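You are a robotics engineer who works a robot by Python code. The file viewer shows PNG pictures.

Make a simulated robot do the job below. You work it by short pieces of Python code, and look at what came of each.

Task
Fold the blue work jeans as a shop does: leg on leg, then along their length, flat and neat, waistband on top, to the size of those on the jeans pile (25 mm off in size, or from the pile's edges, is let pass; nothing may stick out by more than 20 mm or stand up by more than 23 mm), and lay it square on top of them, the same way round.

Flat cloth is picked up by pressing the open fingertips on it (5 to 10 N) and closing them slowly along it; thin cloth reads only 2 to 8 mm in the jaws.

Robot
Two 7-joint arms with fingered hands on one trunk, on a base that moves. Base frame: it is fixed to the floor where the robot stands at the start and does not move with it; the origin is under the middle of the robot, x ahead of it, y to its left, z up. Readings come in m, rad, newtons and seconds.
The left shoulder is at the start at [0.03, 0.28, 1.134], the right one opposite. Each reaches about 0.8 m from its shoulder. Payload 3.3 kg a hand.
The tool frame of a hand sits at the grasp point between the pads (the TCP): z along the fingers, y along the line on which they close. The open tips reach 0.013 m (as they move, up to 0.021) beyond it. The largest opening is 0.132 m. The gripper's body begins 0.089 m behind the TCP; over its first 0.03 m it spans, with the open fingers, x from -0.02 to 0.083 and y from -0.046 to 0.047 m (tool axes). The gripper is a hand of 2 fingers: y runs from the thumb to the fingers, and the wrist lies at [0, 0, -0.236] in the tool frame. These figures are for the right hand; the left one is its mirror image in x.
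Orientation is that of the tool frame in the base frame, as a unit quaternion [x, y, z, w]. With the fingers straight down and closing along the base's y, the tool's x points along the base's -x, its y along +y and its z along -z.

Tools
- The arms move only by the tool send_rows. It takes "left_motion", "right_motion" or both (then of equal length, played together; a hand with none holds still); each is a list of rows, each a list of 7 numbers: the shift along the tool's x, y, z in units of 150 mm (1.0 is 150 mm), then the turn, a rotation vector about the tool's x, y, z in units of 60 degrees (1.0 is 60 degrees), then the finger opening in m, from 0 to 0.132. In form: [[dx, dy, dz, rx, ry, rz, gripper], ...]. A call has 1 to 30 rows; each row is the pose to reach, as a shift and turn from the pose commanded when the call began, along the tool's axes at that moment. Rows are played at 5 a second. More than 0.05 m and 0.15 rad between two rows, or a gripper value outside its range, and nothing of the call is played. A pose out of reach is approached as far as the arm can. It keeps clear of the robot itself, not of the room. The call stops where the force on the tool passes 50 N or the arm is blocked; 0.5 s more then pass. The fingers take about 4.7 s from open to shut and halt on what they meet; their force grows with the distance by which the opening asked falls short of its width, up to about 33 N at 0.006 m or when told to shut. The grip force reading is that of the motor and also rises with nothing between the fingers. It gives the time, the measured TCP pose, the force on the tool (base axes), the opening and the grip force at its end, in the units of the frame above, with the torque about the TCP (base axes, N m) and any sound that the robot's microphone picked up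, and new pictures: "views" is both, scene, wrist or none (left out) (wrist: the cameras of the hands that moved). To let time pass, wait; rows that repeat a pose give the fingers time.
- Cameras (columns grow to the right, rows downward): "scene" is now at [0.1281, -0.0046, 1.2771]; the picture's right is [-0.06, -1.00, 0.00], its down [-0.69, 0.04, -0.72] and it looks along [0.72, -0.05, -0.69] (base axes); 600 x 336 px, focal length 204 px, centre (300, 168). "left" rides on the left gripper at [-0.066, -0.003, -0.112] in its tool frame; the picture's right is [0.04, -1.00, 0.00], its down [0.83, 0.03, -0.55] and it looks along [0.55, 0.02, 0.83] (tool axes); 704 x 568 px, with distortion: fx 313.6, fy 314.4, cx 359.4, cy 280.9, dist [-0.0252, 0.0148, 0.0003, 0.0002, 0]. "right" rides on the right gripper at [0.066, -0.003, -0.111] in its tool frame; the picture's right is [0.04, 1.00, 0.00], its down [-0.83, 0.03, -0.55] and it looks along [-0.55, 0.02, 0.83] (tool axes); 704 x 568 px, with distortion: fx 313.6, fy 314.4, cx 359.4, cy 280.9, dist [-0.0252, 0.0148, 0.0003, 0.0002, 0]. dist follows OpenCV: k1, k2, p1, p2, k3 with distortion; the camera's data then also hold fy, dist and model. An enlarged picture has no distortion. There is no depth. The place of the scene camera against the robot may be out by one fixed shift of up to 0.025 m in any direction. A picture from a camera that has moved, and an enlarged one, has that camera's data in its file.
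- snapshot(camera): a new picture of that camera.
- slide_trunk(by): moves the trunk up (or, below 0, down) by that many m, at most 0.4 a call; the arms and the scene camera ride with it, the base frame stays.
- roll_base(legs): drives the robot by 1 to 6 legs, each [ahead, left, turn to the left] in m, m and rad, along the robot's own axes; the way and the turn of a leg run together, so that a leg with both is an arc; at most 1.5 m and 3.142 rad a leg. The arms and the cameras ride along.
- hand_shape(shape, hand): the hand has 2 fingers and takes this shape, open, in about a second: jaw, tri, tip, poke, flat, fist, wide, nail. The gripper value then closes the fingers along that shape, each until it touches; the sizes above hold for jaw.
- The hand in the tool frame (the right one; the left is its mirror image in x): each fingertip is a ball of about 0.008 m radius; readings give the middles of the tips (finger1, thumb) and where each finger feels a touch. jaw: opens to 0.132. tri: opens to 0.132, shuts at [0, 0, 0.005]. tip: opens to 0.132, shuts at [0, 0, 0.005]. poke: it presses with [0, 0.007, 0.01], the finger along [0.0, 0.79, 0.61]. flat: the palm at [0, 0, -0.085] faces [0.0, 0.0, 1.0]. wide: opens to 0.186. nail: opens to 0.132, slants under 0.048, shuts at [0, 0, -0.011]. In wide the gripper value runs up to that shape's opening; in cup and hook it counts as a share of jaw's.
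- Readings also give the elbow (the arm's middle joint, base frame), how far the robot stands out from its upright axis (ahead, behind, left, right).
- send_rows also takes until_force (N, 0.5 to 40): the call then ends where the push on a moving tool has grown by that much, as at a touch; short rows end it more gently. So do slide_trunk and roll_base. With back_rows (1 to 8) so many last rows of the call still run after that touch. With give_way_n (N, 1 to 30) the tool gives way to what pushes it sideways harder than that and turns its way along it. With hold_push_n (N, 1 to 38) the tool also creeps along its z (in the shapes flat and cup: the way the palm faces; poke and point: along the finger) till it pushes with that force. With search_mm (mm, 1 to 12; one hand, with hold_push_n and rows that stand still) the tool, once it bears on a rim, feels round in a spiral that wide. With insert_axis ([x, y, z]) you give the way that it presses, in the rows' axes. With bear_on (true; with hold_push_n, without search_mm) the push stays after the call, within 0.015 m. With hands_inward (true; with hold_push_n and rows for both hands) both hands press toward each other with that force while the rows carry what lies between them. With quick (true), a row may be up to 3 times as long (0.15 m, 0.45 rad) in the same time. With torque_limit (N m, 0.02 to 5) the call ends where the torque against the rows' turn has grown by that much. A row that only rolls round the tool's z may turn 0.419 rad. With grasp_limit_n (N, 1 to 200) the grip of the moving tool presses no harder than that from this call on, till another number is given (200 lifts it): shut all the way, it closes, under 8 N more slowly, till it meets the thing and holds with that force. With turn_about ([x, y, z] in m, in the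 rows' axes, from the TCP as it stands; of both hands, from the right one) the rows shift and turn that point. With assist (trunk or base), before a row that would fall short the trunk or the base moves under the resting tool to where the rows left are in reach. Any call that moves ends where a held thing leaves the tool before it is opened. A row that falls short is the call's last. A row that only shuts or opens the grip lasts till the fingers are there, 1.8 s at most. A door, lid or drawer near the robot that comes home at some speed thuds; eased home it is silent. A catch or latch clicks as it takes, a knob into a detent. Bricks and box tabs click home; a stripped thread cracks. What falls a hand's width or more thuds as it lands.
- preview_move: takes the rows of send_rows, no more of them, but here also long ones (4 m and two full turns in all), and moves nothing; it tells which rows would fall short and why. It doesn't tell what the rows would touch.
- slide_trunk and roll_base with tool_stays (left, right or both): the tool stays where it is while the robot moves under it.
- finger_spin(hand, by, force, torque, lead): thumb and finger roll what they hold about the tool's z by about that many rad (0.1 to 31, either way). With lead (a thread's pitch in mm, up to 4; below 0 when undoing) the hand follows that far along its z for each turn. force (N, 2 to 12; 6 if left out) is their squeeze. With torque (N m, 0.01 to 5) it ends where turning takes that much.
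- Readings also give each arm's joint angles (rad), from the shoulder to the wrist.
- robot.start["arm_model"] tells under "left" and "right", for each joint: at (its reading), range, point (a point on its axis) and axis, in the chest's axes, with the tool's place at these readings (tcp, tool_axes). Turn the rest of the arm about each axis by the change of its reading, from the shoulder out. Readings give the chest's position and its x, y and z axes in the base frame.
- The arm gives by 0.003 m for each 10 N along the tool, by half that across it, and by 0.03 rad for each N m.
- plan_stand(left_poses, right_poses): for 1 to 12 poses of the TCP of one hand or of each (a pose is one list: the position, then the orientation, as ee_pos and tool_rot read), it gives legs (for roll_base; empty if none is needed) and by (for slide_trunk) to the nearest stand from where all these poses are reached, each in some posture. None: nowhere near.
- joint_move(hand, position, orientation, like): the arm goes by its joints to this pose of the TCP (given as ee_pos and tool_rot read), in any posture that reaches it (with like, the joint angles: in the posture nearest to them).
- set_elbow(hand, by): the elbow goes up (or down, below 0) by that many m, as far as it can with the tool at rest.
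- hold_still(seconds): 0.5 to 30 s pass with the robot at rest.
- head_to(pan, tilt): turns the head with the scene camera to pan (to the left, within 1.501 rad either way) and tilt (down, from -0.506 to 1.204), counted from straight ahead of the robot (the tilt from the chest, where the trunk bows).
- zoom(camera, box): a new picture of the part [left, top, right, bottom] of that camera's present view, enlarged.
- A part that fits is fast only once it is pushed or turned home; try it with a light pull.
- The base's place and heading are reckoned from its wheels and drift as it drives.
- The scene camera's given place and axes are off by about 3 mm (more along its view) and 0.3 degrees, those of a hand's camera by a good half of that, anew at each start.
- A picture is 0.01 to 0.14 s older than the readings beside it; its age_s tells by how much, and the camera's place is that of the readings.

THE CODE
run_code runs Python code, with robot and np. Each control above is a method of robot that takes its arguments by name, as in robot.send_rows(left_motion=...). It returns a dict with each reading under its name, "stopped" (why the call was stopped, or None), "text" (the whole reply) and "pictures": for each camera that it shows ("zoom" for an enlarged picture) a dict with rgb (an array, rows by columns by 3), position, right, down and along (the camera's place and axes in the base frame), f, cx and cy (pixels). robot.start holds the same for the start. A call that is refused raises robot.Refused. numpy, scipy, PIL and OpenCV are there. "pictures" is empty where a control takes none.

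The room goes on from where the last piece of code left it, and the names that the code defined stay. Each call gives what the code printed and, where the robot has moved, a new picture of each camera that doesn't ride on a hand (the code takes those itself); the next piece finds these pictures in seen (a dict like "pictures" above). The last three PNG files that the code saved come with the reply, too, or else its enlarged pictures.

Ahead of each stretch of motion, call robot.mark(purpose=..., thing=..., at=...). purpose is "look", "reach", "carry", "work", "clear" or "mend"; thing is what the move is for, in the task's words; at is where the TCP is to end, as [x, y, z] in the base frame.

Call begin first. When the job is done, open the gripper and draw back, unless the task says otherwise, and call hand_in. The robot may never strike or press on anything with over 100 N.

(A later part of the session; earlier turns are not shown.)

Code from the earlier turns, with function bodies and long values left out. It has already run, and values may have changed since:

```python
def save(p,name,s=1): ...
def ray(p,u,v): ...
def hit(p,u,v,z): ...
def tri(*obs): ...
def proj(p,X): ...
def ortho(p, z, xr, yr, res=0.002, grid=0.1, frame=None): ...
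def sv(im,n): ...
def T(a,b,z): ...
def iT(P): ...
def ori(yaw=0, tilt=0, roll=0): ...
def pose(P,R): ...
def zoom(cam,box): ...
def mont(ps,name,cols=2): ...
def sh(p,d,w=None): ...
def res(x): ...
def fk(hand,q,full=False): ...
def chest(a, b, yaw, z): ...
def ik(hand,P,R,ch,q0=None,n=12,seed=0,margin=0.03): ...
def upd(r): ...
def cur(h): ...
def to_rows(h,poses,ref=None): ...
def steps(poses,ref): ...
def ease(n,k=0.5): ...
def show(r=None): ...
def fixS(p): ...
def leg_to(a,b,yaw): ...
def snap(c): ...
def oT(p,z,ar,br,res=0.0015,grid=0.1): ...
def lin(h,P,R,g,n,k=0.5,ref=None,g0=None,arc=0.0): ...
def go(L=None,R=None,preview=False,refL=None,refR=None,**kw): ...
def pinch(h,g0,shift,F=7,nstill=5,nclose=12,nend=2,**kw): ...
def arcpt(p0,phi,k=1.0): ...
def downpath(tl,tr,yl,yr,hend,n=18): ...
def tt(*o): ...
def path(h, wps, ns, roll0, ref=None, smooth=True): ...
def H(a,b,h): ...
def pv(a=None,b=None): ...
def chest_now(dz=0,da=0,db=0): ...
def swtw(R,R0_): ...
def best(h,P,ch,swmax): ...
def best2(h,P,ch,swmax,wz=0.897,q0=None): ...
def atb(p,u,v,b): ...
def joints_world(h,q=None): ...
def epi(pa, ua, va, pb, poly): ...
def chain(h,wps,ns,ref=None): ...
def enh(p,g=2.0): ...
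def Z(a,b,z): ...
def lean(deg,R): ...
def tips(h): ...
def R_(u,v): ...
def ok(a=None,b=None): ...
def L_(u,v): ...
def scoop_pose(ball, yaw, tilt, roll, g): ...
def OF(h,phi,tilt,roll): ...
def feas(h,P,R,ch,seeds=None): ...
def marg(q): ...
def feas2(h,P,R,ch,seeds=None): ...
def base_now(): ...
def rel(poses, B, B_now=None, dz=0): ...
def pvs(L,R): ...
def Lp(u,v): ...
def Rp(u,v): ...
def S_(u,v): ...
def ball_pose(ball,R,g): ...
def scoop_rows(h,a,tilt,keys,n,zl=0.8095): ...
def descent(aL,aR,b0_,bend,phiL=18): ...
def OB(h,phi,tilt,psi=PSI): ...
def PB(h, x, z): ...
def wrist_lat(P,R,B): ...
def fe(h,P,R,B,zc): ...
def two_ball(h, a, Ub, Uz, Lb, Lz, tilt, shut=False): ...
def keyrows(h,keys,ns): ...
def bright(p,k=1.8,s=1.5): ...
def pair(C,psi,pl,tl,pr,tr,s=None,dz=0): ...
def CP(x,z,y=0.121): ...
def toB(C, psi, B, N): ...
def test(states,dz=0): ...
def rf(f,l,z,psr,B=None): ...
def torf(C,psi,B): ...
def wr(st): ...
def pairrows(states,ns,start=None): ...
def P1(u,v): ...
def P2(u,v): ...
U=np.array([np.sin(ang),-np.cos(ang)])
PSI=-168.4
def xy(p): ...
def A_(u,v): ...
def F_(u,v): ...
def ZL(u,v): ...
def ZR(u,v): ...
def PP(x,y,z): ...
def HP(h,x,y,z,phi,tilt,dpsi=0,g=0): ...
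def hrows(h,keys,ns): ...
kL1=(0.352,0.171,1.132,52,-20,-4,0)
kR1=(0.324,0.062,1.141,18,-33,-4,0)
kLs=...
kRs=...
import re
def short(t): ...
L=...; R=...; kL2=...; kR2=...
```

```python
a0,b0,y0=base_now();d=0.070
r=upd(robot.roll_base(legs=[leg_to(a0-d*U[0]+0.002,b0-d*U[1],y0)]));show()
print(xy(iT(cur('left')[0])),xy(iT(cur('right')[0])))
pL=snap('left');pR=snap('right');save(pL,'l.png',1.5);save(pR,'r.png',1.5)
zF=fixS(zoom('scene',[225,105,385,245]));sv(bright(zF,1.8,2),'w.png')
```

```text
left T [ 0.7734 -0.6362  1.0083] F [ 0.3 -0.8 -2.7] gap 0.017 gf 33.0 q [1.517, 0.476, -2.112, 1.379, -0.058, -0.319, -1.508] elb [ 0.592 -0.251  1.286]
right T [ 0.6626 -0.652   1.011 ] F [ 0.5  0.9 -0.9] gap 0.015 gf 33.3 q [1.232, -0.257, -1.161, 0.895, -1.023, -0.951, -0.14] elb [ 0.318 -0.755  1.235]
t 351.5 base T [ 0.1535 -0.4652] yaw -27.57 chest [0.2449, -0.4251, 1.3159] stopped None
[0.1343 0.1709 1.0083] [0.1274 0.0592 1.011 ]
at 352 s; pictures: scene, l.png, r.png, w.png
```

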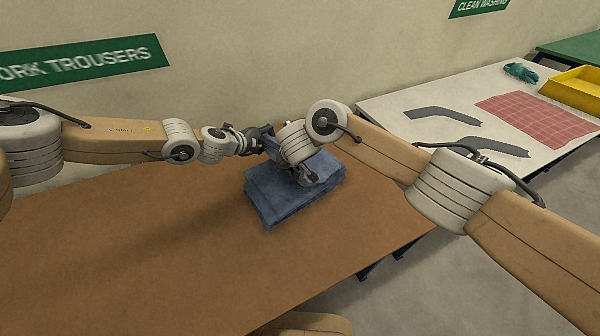

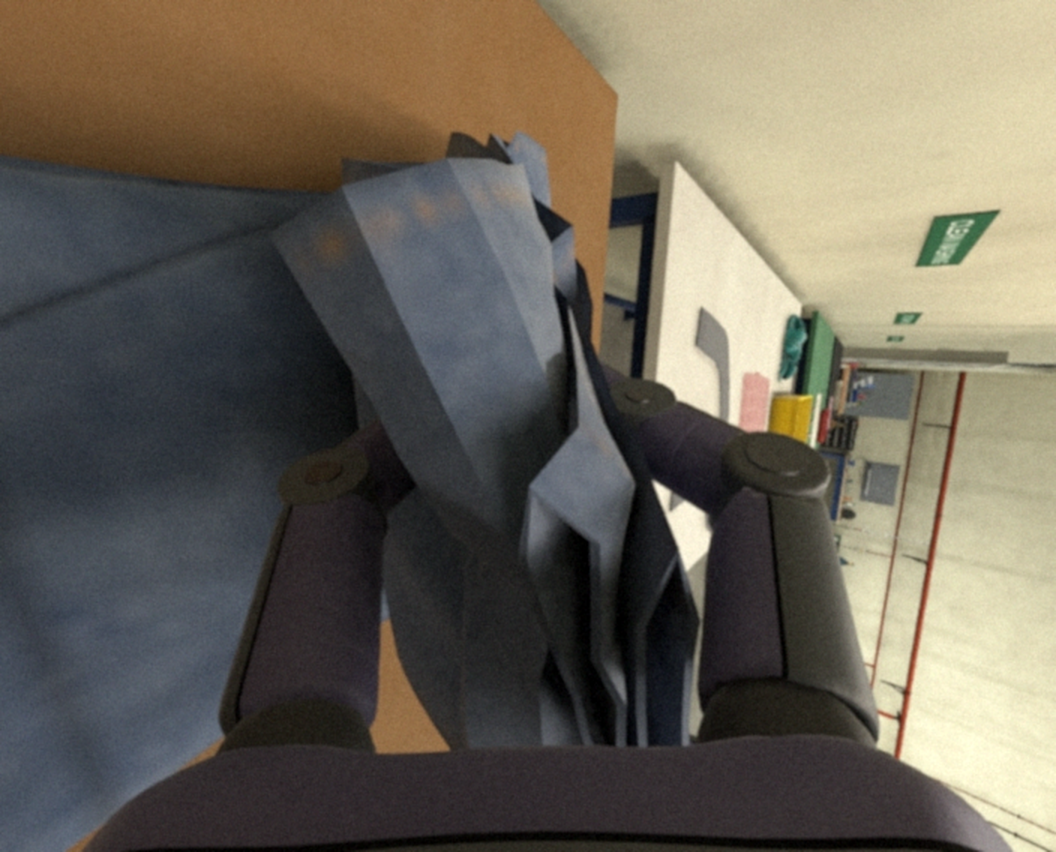

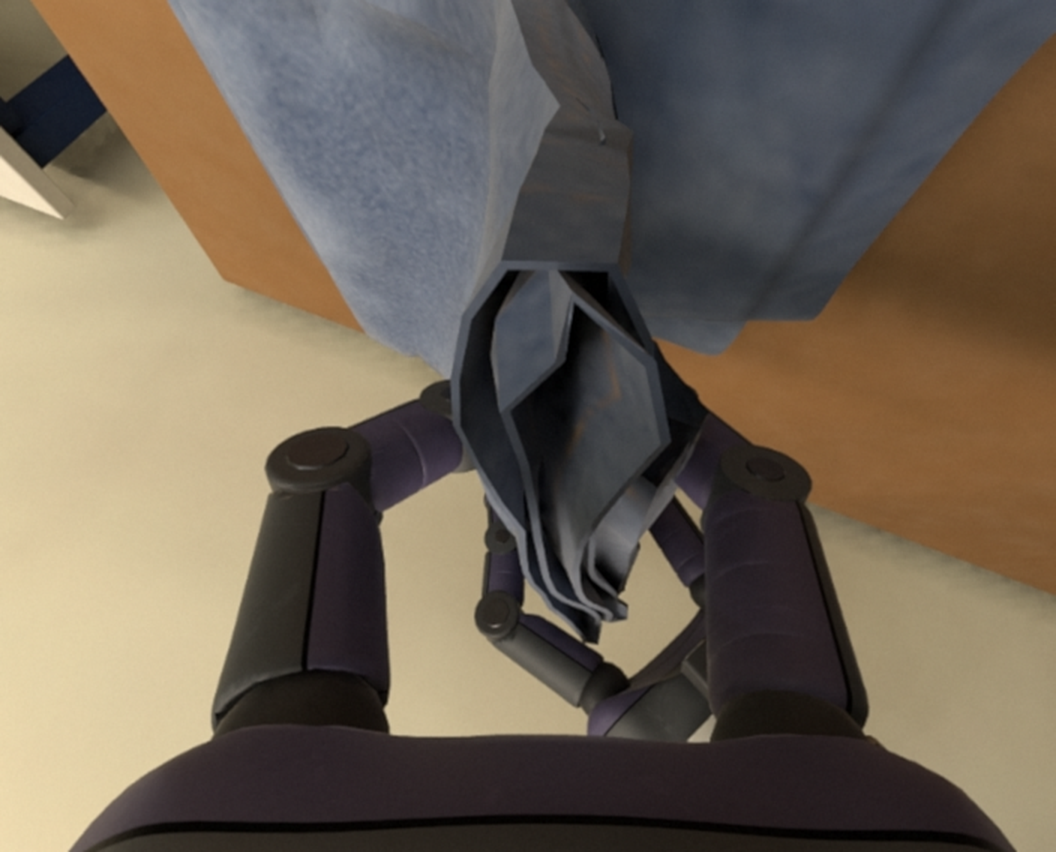

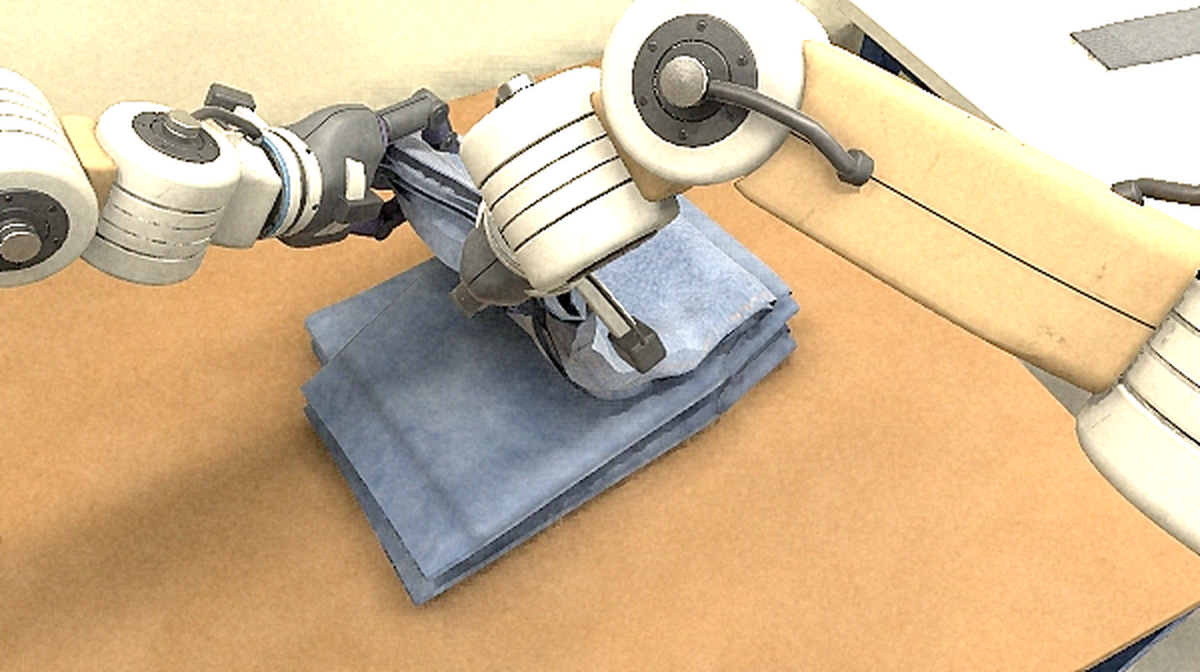

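```python
for z in (0.865,0.875,0.885):print(z,xy(iT(hit(*F_(775,300),z))),xy(iT(hit(*F_(685,222),z))),xy(iT(hit(*Rp(168,0),z))),xy(iT(hit(*Rp(280,195),z))),xy(iT(hit(*Rp(366,333),z))))
print('pile',xy(iT(hit(*F_(792,293),0.8536))),xy(iT(hit(*F_(798,310),0.85))),xy(iT(hit(*F_(425,578),0.835))),xy(iT(hit(*F_(303,386),0.843))),xy(iT(hit(*F_(306,322),0.845))))
print('pile R',xy(iT(hit(*Rp(817,318),0.843))),xy(iT(hit(*Rp(720,353),0.84))))
X,e=tri(F_(303,386),Rp(817,318));print(xy(iT(X)),e)
polyS=np.array([(775,300),(685,222),(640,185)])/2
for p in [(168,0),(220,95)]:
    b=epi(pR,p[0]/1.5,p[1]/1.5,zF,polyS);print('R',p,xy(b[0]),round(b[1],4))
zG=fixS(zoom('scene',[285,150,355,205]));sv(bright(zG,1.8,2),'w.png')
```

```text
0.865 [0.3432 0.0267 0.865 ] [0.3436 0.1379 0.865 ] [0.3501 0.0658 0.865 ] [0.3515 0.1717 0.865 ] [0.3437 0.3299 0.865 ]
0.875 [0.3358 0.0212 0.875 ] [0.3362 0.1305 0.875 ] [0.3382 0.0598 0.875 ] [0.3395 0.1604 0.875 ] [0.3321 0.3107 0.875 ]
0.885 [0.3284 0.0157 0.885 ] [0.3288 0.1231 0.885 ] [0.3264 0.0537 0.885 ] [0.3276 0.1491 0.885 ] [0.3206 0.2916 0.885 ]
pile [0.3682 0.0303 0.8536] [0.3617 0.016  0.85  ] [1.00e-04 1.90e-03 8.35e-01] [0.004  0.1911 0.843 ] [0.0344 0.247  0.845 ]
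pile R [-0.0081  0.1859  0.843 ] [0.0303 0.251  0.84  ]
[1.000e-04 1.741e-01 8.586e-01] [np.float64(0.0036948693408312074), np.float64(0.0036948693408309216)]
R (168, 0) [0.3311 0.0566 0.881 ] 0.0004
R (220, 95) [0.328  0.0909 0.885 ] 0.0003
at 352 s; pictures: w.png
```

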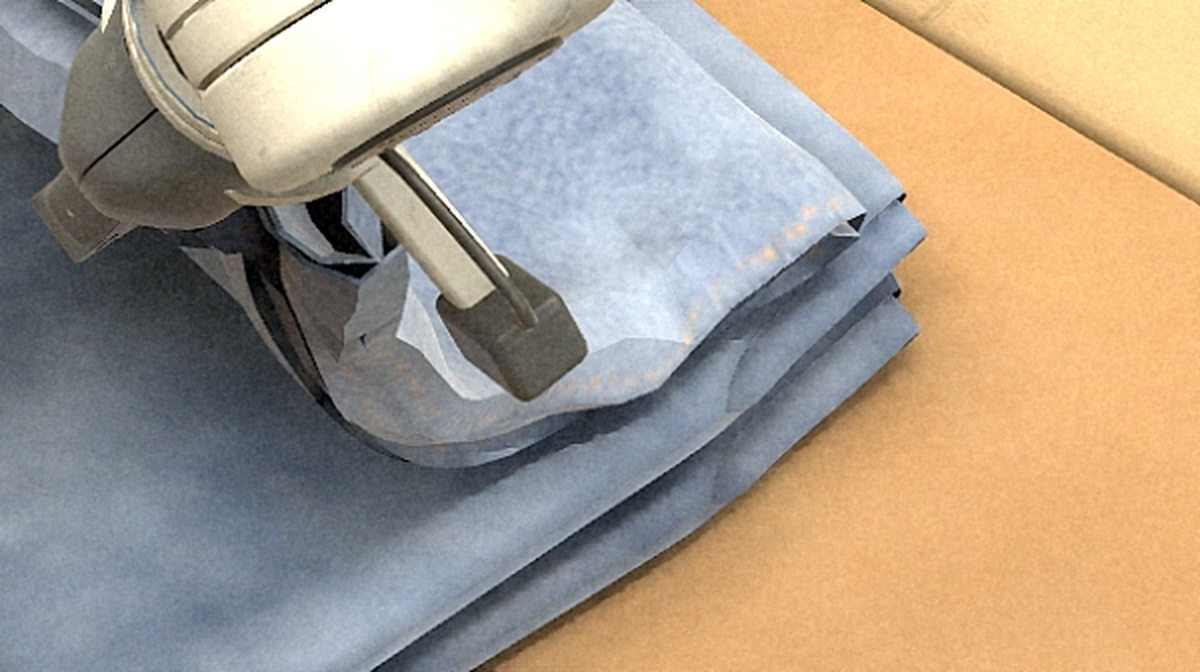

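```python
r=upd(robot.slide_trunk(by=-0.055));show()
print(xy(iT(cur('left')[0])),xy(iT(cur('right')[0])))
pL=snap('left');pR=snap('right');save(pR,'r.png',1.5)
zF=fixS(zoom('scene',[225,100,385,240]));sv(bright(zF,1.8,2),'w.png')
```

```text
left T [ 0.7733 -0.6357  0.9539] F [-0.2  0.  -1.8] gap 0.017 gf 32.5 q [1.311, 0.548, -1.707, 1.381, -0.225, -0.349, -1.773] elb [ 0.586 -0.23   1.187]
right T [ 0.6623 -0.6516  0.9576] F [0.3 1.  0. ] gap 0.015 gf 32.6 q [1.206, -0.255, -1.101, 0.915, -1.012, -1.007, -0.195] elb [ 0.317 -0.756  1.172]
t 352.9 base T [ 0.1536 -0.4652] yaw -27.57 chest [0.2453, -0.4251, 1.2607] stopped None
[0.1338 0.1709 0.9539] [0.1271 0.059  0.9576]
at 353 s; pictures: scene, r.png, w.png
```

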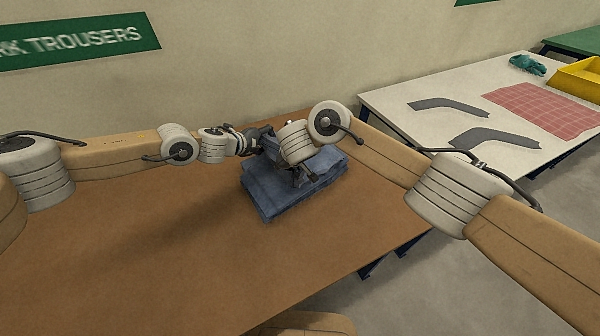

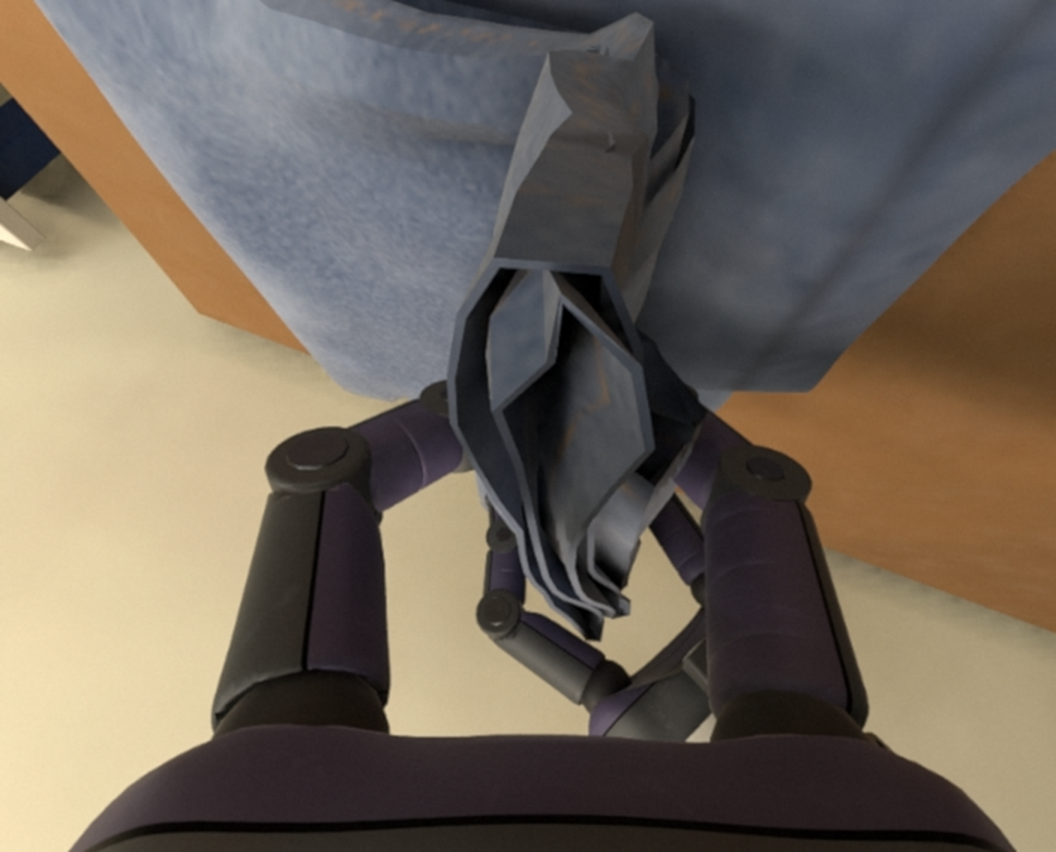

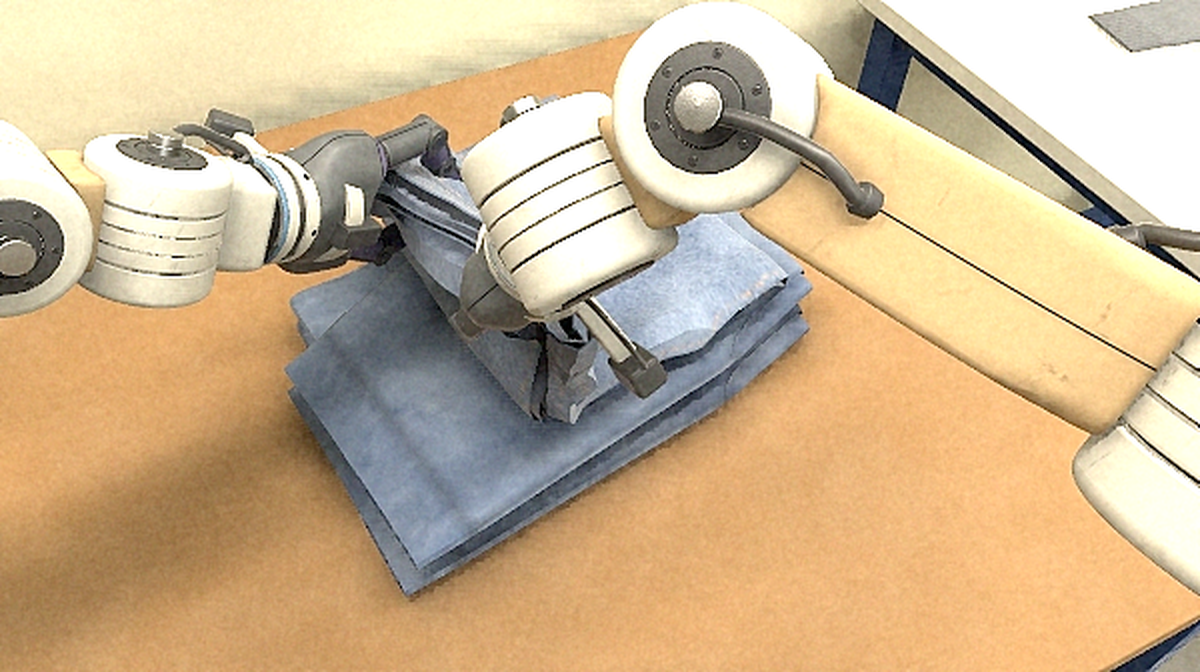

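```python
kLn=(0.1338,0.1709,0.9539,55,-18,-0.4,0);kRn=(0.1271,0.059,0.9576,16,-33,-0.4,0)
for ph,tl in [(55,-20),(60,-20),(64,-22),(68,-24)]:
    kLu=[kLn,(0.155,0.168,1.02,55,-18,-1,0),(0.23,0.162,1.095,(55+ph)/2,-19,-2,0),(0.327,0.154,1.135,ph,tl,-4,0)]
    kRu=[kRn,(0.145,0.057,1.023,16,-33,-1,0),(0.212,0.052,1.101,18,-33,-2,0),(0.299,0.045,1.144,20,-33,-4,0)]
    L=hrows('left',kLu,[4,5,7]);R=hrows('right',kRu,[4,5,7]);print(ph,tl,short(pvs(L,R)))
```

```text
55 -20 left row 14, 15, 16 the arm is stretched 0.009
60 -20 left row 15, 16 the arm is stretched 0.008
64 -22 left row 16 the arm is stretched 0.006
68 -24 every row is in reach
at 353 s; pictures: scene
```

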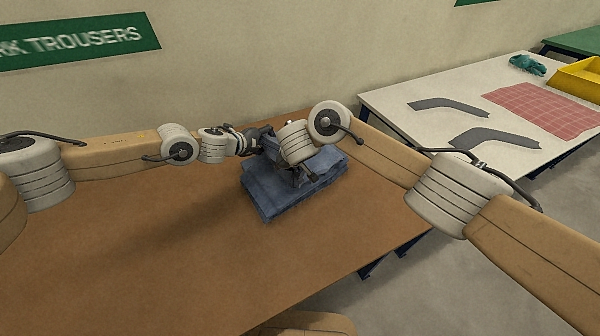

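```python
import inspect
pL=snap('left');pR=snap('right');pS=snap('scene')
zF=zoom('scene',[150,60,450,228])
mont([bright(pL,1.4,1),bright(pR,1.4,1)],'h.png');save(pS,'s.png',2);save(zF,'z.png',2)
show()
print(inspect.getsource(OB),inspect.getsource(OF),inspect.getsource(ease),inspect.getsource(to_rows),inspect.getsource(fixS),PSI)
```

```text
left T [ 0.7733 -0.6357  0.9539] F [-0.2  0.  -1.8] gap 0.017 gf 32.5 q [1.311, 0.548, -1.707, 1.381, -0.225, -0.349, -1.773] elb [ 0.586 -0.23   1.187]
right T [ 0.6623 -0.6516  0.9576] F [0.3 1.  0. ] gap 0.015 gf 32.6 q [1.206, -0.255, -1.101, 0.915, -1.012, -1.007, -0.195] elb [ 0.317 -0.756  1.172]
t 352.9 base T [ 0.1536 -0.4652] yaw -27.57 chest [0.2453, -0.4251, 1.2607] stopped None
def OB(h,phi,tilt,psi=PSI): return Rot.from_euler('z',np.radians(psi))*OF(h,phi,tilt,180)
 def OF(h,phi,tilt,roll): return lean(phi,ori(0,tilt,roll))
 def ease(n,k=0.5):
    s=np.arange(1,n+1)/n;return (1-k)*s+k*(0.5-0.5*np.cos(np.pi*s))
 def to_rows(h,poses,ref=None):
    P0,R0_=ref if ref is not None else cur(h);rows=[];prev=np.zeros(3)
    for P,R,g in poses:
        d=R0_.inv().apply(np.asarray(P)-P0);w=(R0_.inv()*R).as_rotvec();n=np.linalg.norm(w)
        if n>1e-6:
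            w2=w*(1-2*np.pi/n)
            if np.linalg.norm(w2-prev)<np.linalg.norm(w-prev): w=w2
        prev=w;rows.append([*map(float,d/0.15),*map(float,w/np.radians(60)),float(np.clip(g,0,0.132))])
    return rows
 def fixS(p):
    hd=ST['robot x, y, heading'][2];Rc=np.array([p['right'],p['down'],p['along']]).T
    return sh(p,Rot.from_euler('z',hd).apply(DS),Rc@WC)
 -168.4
at 353 s; pictures: h.png, s.png, z.png
```

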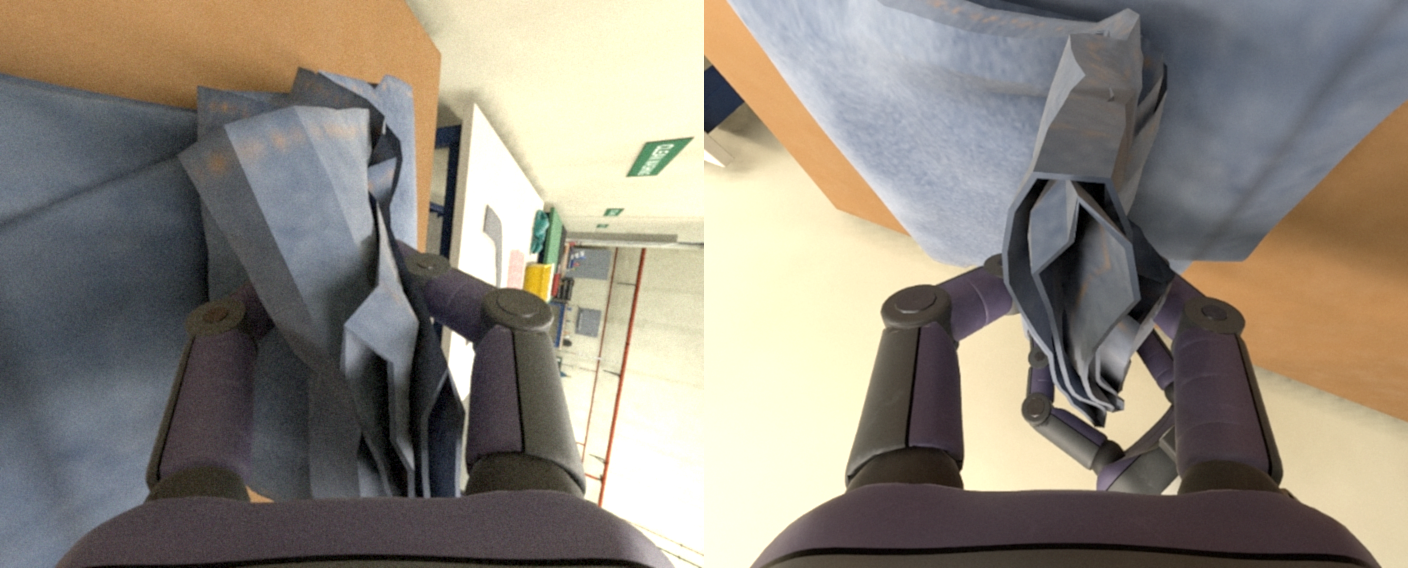

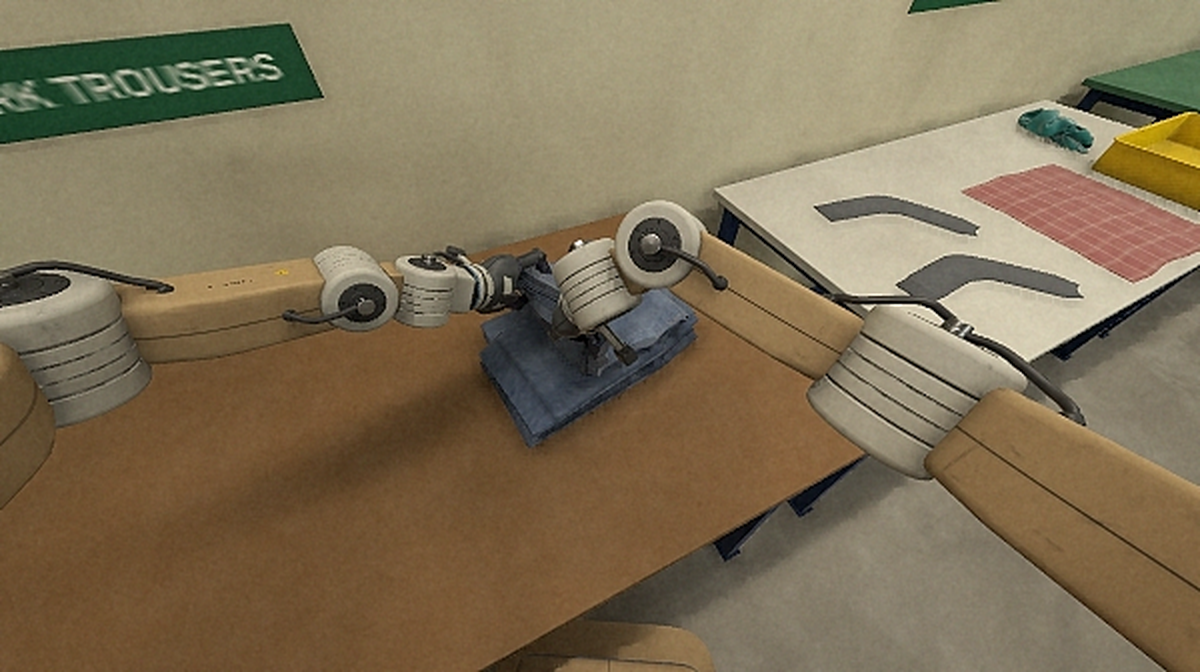

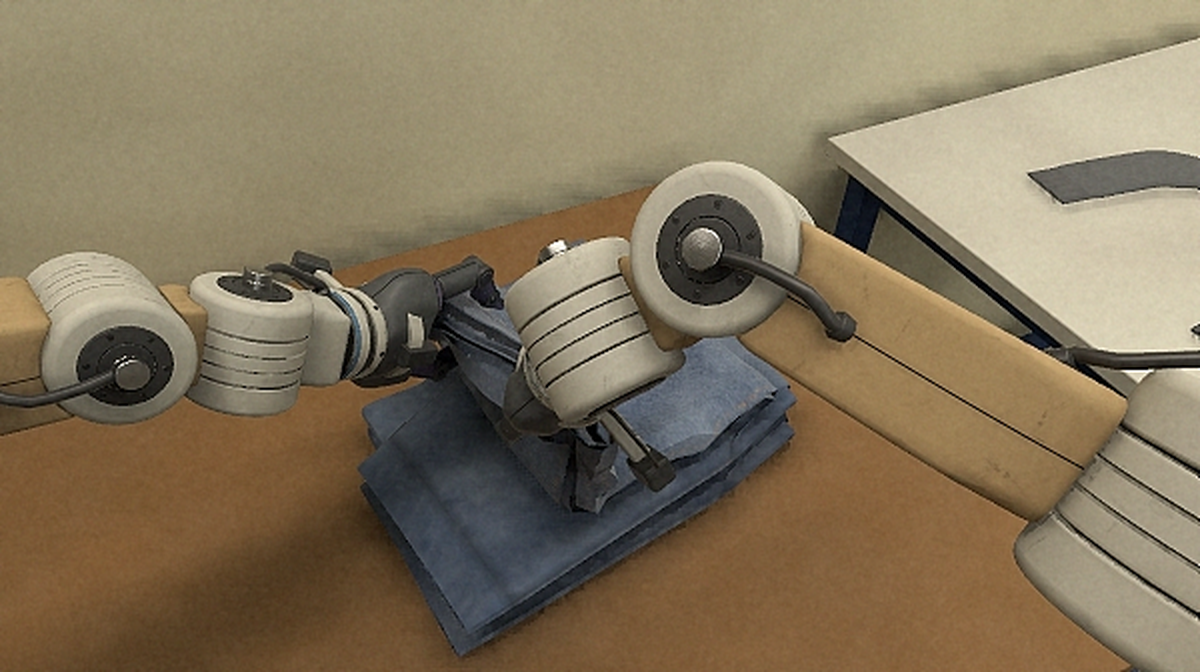

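```python
kL1=[kLn,(0.155,0.168,1.02,55,-18,-1,0),(0.23,0.162,1.095,61,-19,-2,0),(0.327,0.154,1.135,68,-24,-4,0)]
kR1=[kRn,(0.145,0.057,1.023,16,-33,-1,0),(0.212,0.052,1.101,18,-33,-2,0),(0.299,0.045,1.144,20,-33,-4,0)]
L=hrows('left',kL1,[4,5,7]);R=hrows('right',kR1,[4,5,7])
print(steps(L,cur('left')),steps(R,cur('right')),ok(L,R))
# preview following half from same stand
kL2=[kL1[-1],(0.305,0.154,1.110,64,-22,-3,0),(0.263,0.154,1.083,59,-20,-2,0),(0.221,0.154,1.048,55,-18,-1,0),(0.180,0.154,1.008,55,-18,-0.4,0)]
kR2=[kR1[-1],(0.279,0.044,1.118,20,-33,-3,0),(0.242,0.043,1.088,19,-33,-2,0),(0.205,0.043,1.051,18,-33,-1,0),(0.170,0.043,1.010,18,-33,-0.4,0)]
L2=hrows('left',kL2,[3,3,3,4]);R2=hrows('right',kR2,[3,3,3,4])
print(pvs(L+L2,R+R2))
```

```text
(np.float64(0.029195645769197403), 0.03538732405223134) (np.float64(0.02839922730255451), 0.012638043152171055) True
every row is in reach
at 353 s; pictures: scene
```

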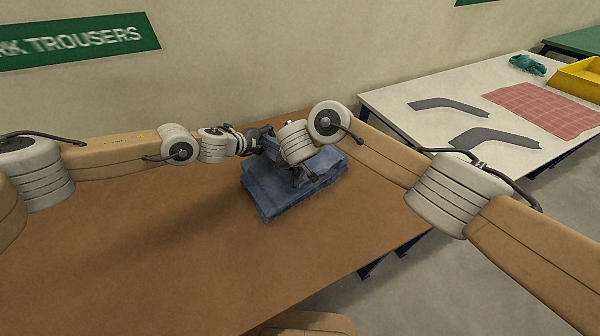

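```python
robot.mark(purpose='mend',thing='folded blue work jeans',at=[float(v) for v in L[-1][0]])
if ok(L,R):
    r=go(L=L,R=R,views='none')
pL=snap('left');pR=snap('right');pS=snap('scene')
zF=zoom('scene',[220,70,460,230])
mont([bright(pL,1.4,1),bright(pR,1.4,1)],'h.png');save(zF,'z.png',2)
```

```text
left T [ 0.7969 -0.8344  1.1339] F [-4.1  1.  -3.4] gap 0.017 gf 32.7 q [1.552, -0.227, -1.593, 0.29, -0.319, -0.009, -1.73] elb [ 0.505 -0.436  1.252]
right T [ 0.6837 -0.8259  1.143 ] F [ 4.5 -0.1 -2.7] gap 0.015 gf 32.7 q [1.653, -0.11, -0.785, 0.583, -1.314, -0.901, -0.4] elb [ 0.317 -0.808  1.301]
t 357.1 base T [ 0.1536 -0.4652] yaw -27.57 chest [0.2462, -0.4284, 1.2606] stopped None
at 358 s; pictures: scene, h.png, z.png
```

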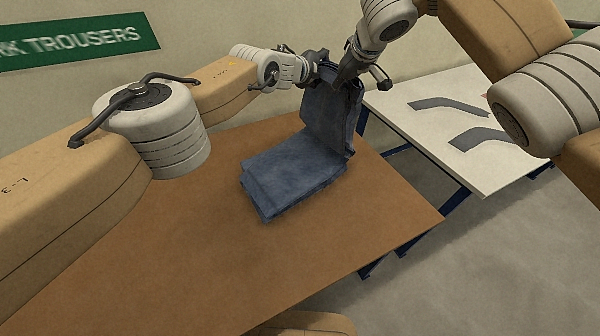

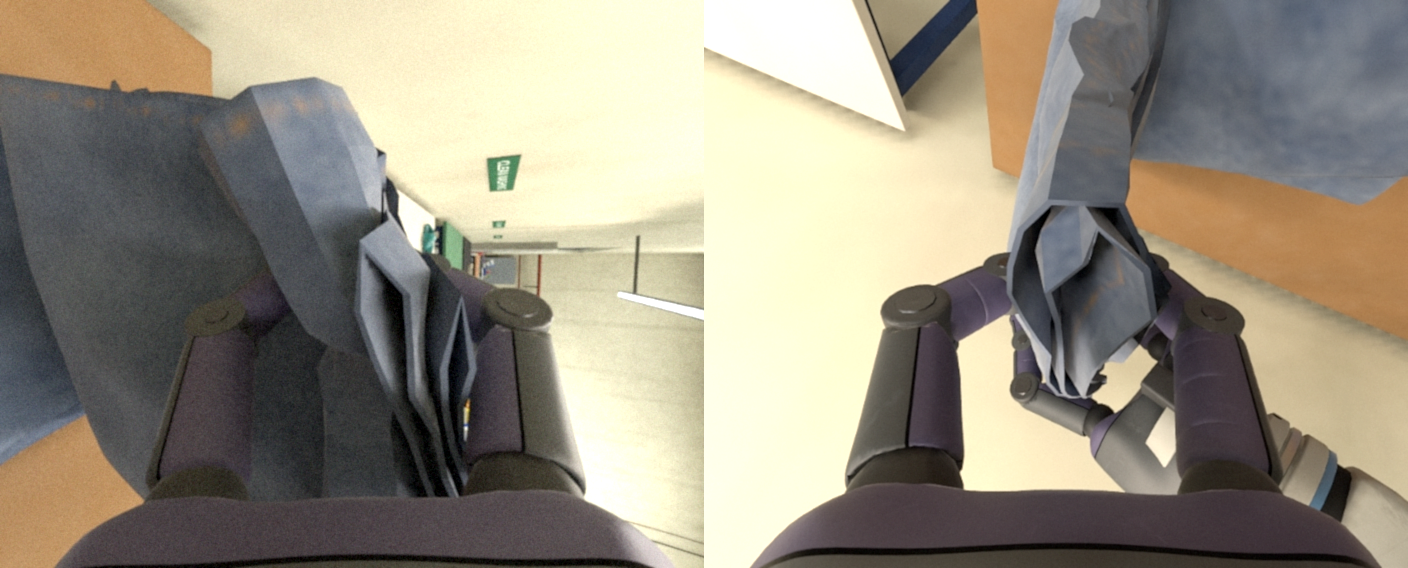

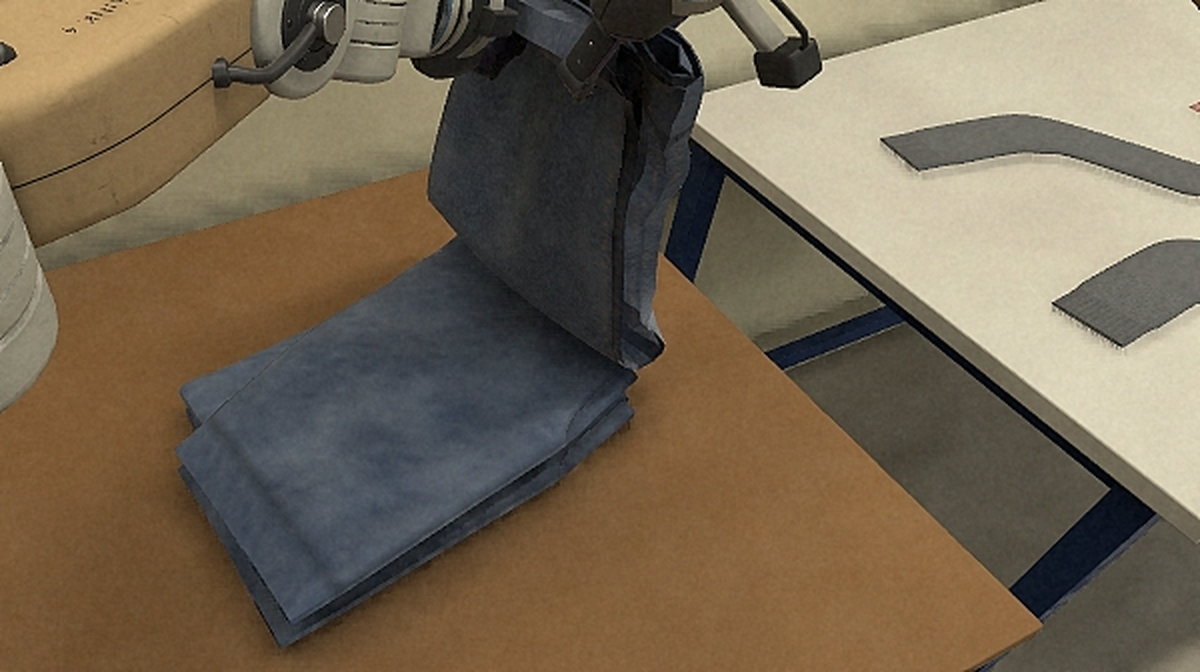

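```python
for z in (0.86,0.875,0.89,0.91):
    print(z,'near',xy(iT(hit(*F_(637,368),z))),'near2',xy(iT(hit(*F_(662,350),z))),'far',xy(iT(hit(*F_(428,200),z))),'mid',xy(iT(hit(*F_(520,297),z))))
print('pile near right',xy(iT(hit(*F_(637,378),0.848))),'pile near left',xy(iT(hit(*F_(293,621),0.835))),'far left',xy(iT(hit(*F_(180,387),0.835))),xy(iT(hit(*F_(177,455),0.84))))
for uv in[(110,478),(130,495),(85,425),(30,260),(2,130)]:
    print(uv,[xy(iT(hit(pL,*uv,z))) for z in (0.875,0.90)])
print(xy(tt(F_(428,200),(pL,110,478))))
sv(bright(pL,1.6,1.5),'l.png');sv(bright(zF,1.7,2),'z.png')
```

```text
0.86 near [0.3564 0.0026 0.86  ] near2 [0.3899 0.0053 0.86  ] far [0.355  0.3076 0.86  ] mid [0.3342 0.133  0.86  ]
0.875 near [ 0.3438 -0.0061  0.875 ] near2 [ 0.3764 -0.0035  0.875 ] far [0.3425 0.2904 0.875 ] mid [0.3223 0.1206 0.875 ]
0.89 near [ 0.3313 -0.0148  0.89  ] near2 [ 0.3629 -0.0123  0.89  ] far [0.33   0.2731 0.89  ] mid [0.3104 0.1082 0.89  ]
0.91 near [ 0.3146 -0.0265  0.91  ] near2 [ 0.345  -0.0241  0.91  ] far [0.3133 0.25   0.91  ] mid [0.2945 0.0917 0.91  ]
pile near right [0.3577 0.001  0.848 ] pile near left [-2.00e-04 -1.65e-02  8.35e-01] far left [0.0337 0.2402 0.835 ] [-0.0025  0.1668  0.84  ]
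(110, 478) [array([ 0.3325, -0.042 ,  0.875 ]), array([ 0.3232, -0.0242,  0.9   ])]
(130, 495) [array([ 0.3428, -0.0715,  0.875 ]), array([ 0.3326, -0.0514,  0.9   ])]
(85, 425) [array([0.3271, 0.0169, 0.875 ]), array([0.3182, 0.0299, 0.9   ])]
(30, 260) [array([0.3257, 0.1567, 0.875 ]), array([0.3169, 0.1584, 0.9   ])]
(2, 130) [array([0.3332, 0.2446, 0.875 ]), array([0.3238, 0.2392, 0.9   ])]
[ 0.7232 -0.7495  1.05  ] [0.0309 0.0309]
[0.2352 0.0989 1.05  ]
at 358 s; pictures: l.png, z.png
```

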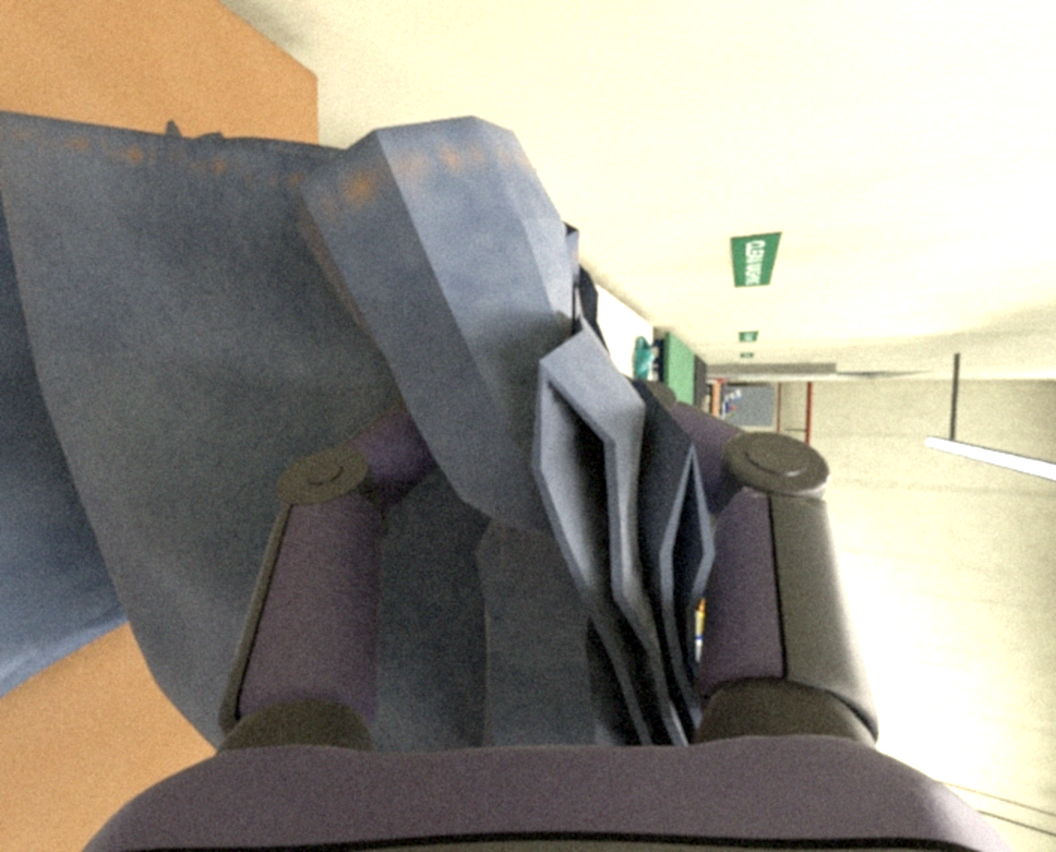

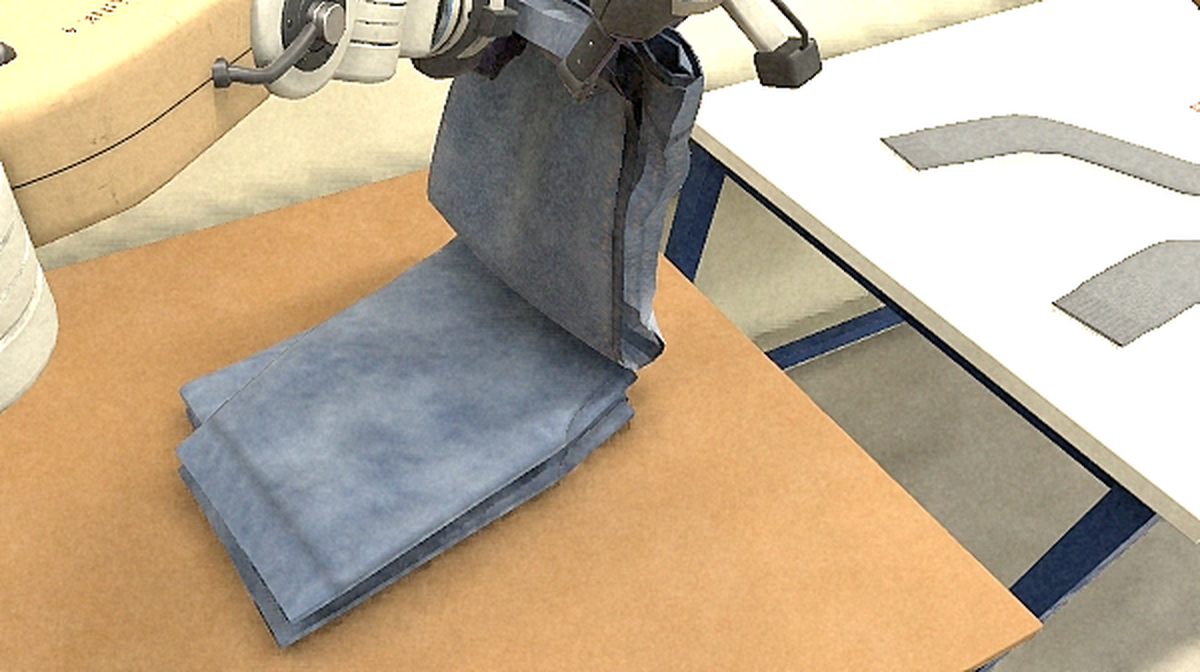

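```python
def proj(p,P):
    d=np.asarray(P)-np.array(p['position']);x=d@p['right'];y=d@p['down'];z=d@p['along']
    x/=z;y/=z
    if 'dist' in p and p.get('dist') is not None:
        k=p['dist'];r2=x*x+y*y;s=1+k[0]*r2+k[1]*r2*r2;x*=s;y*=s
    return p['cx']+p['f']*x,p['cy']+p.get('fy',p['f'])*y
import cv2
def overlay(p,polys,k=1.6,s=1.5):
    im=bright(p,k,s).copy()
    for pts,c in polys:
        q=[]
        for i in range(len(pts)-1):
            for t in np.linspace(0,1,12):
                P=PP(*(np.array(pts[i])*(1-t)+np.array(pts[i+1])*t))
                if (P-np.array(p['position']))@p['along']>0.03:
                    u,v=proj(p,P)
                    if abs(u)<2000 and abs(v)<2000: cv2.circle(im,(int(u*s),int(v*s)),2,c,-1)
    return im
pile_top=[(0,0,0.835),(0.365,0.016,0.85),(0.365,0.27,0.85),(0.034,0.27,0.835),(0,0,0.835)]
pile_bot=[(0,0,0.804),(0.365,0.016,0.804),(0.365,0.27,0.804),(0.034,0.27,0.804),(0,0,0.804)]
PO=[(pile_top,(255,0,0)),(pile_bot,(0,255,0))]
sv(overlay(pL,PO),'l.png');sv(overlay(pR,PO),'r.png');sv(overlay(zF,PO,1.6,2),'z.png')
```

```text
at 358 s; pictures: l.png, r.png, z.png
```

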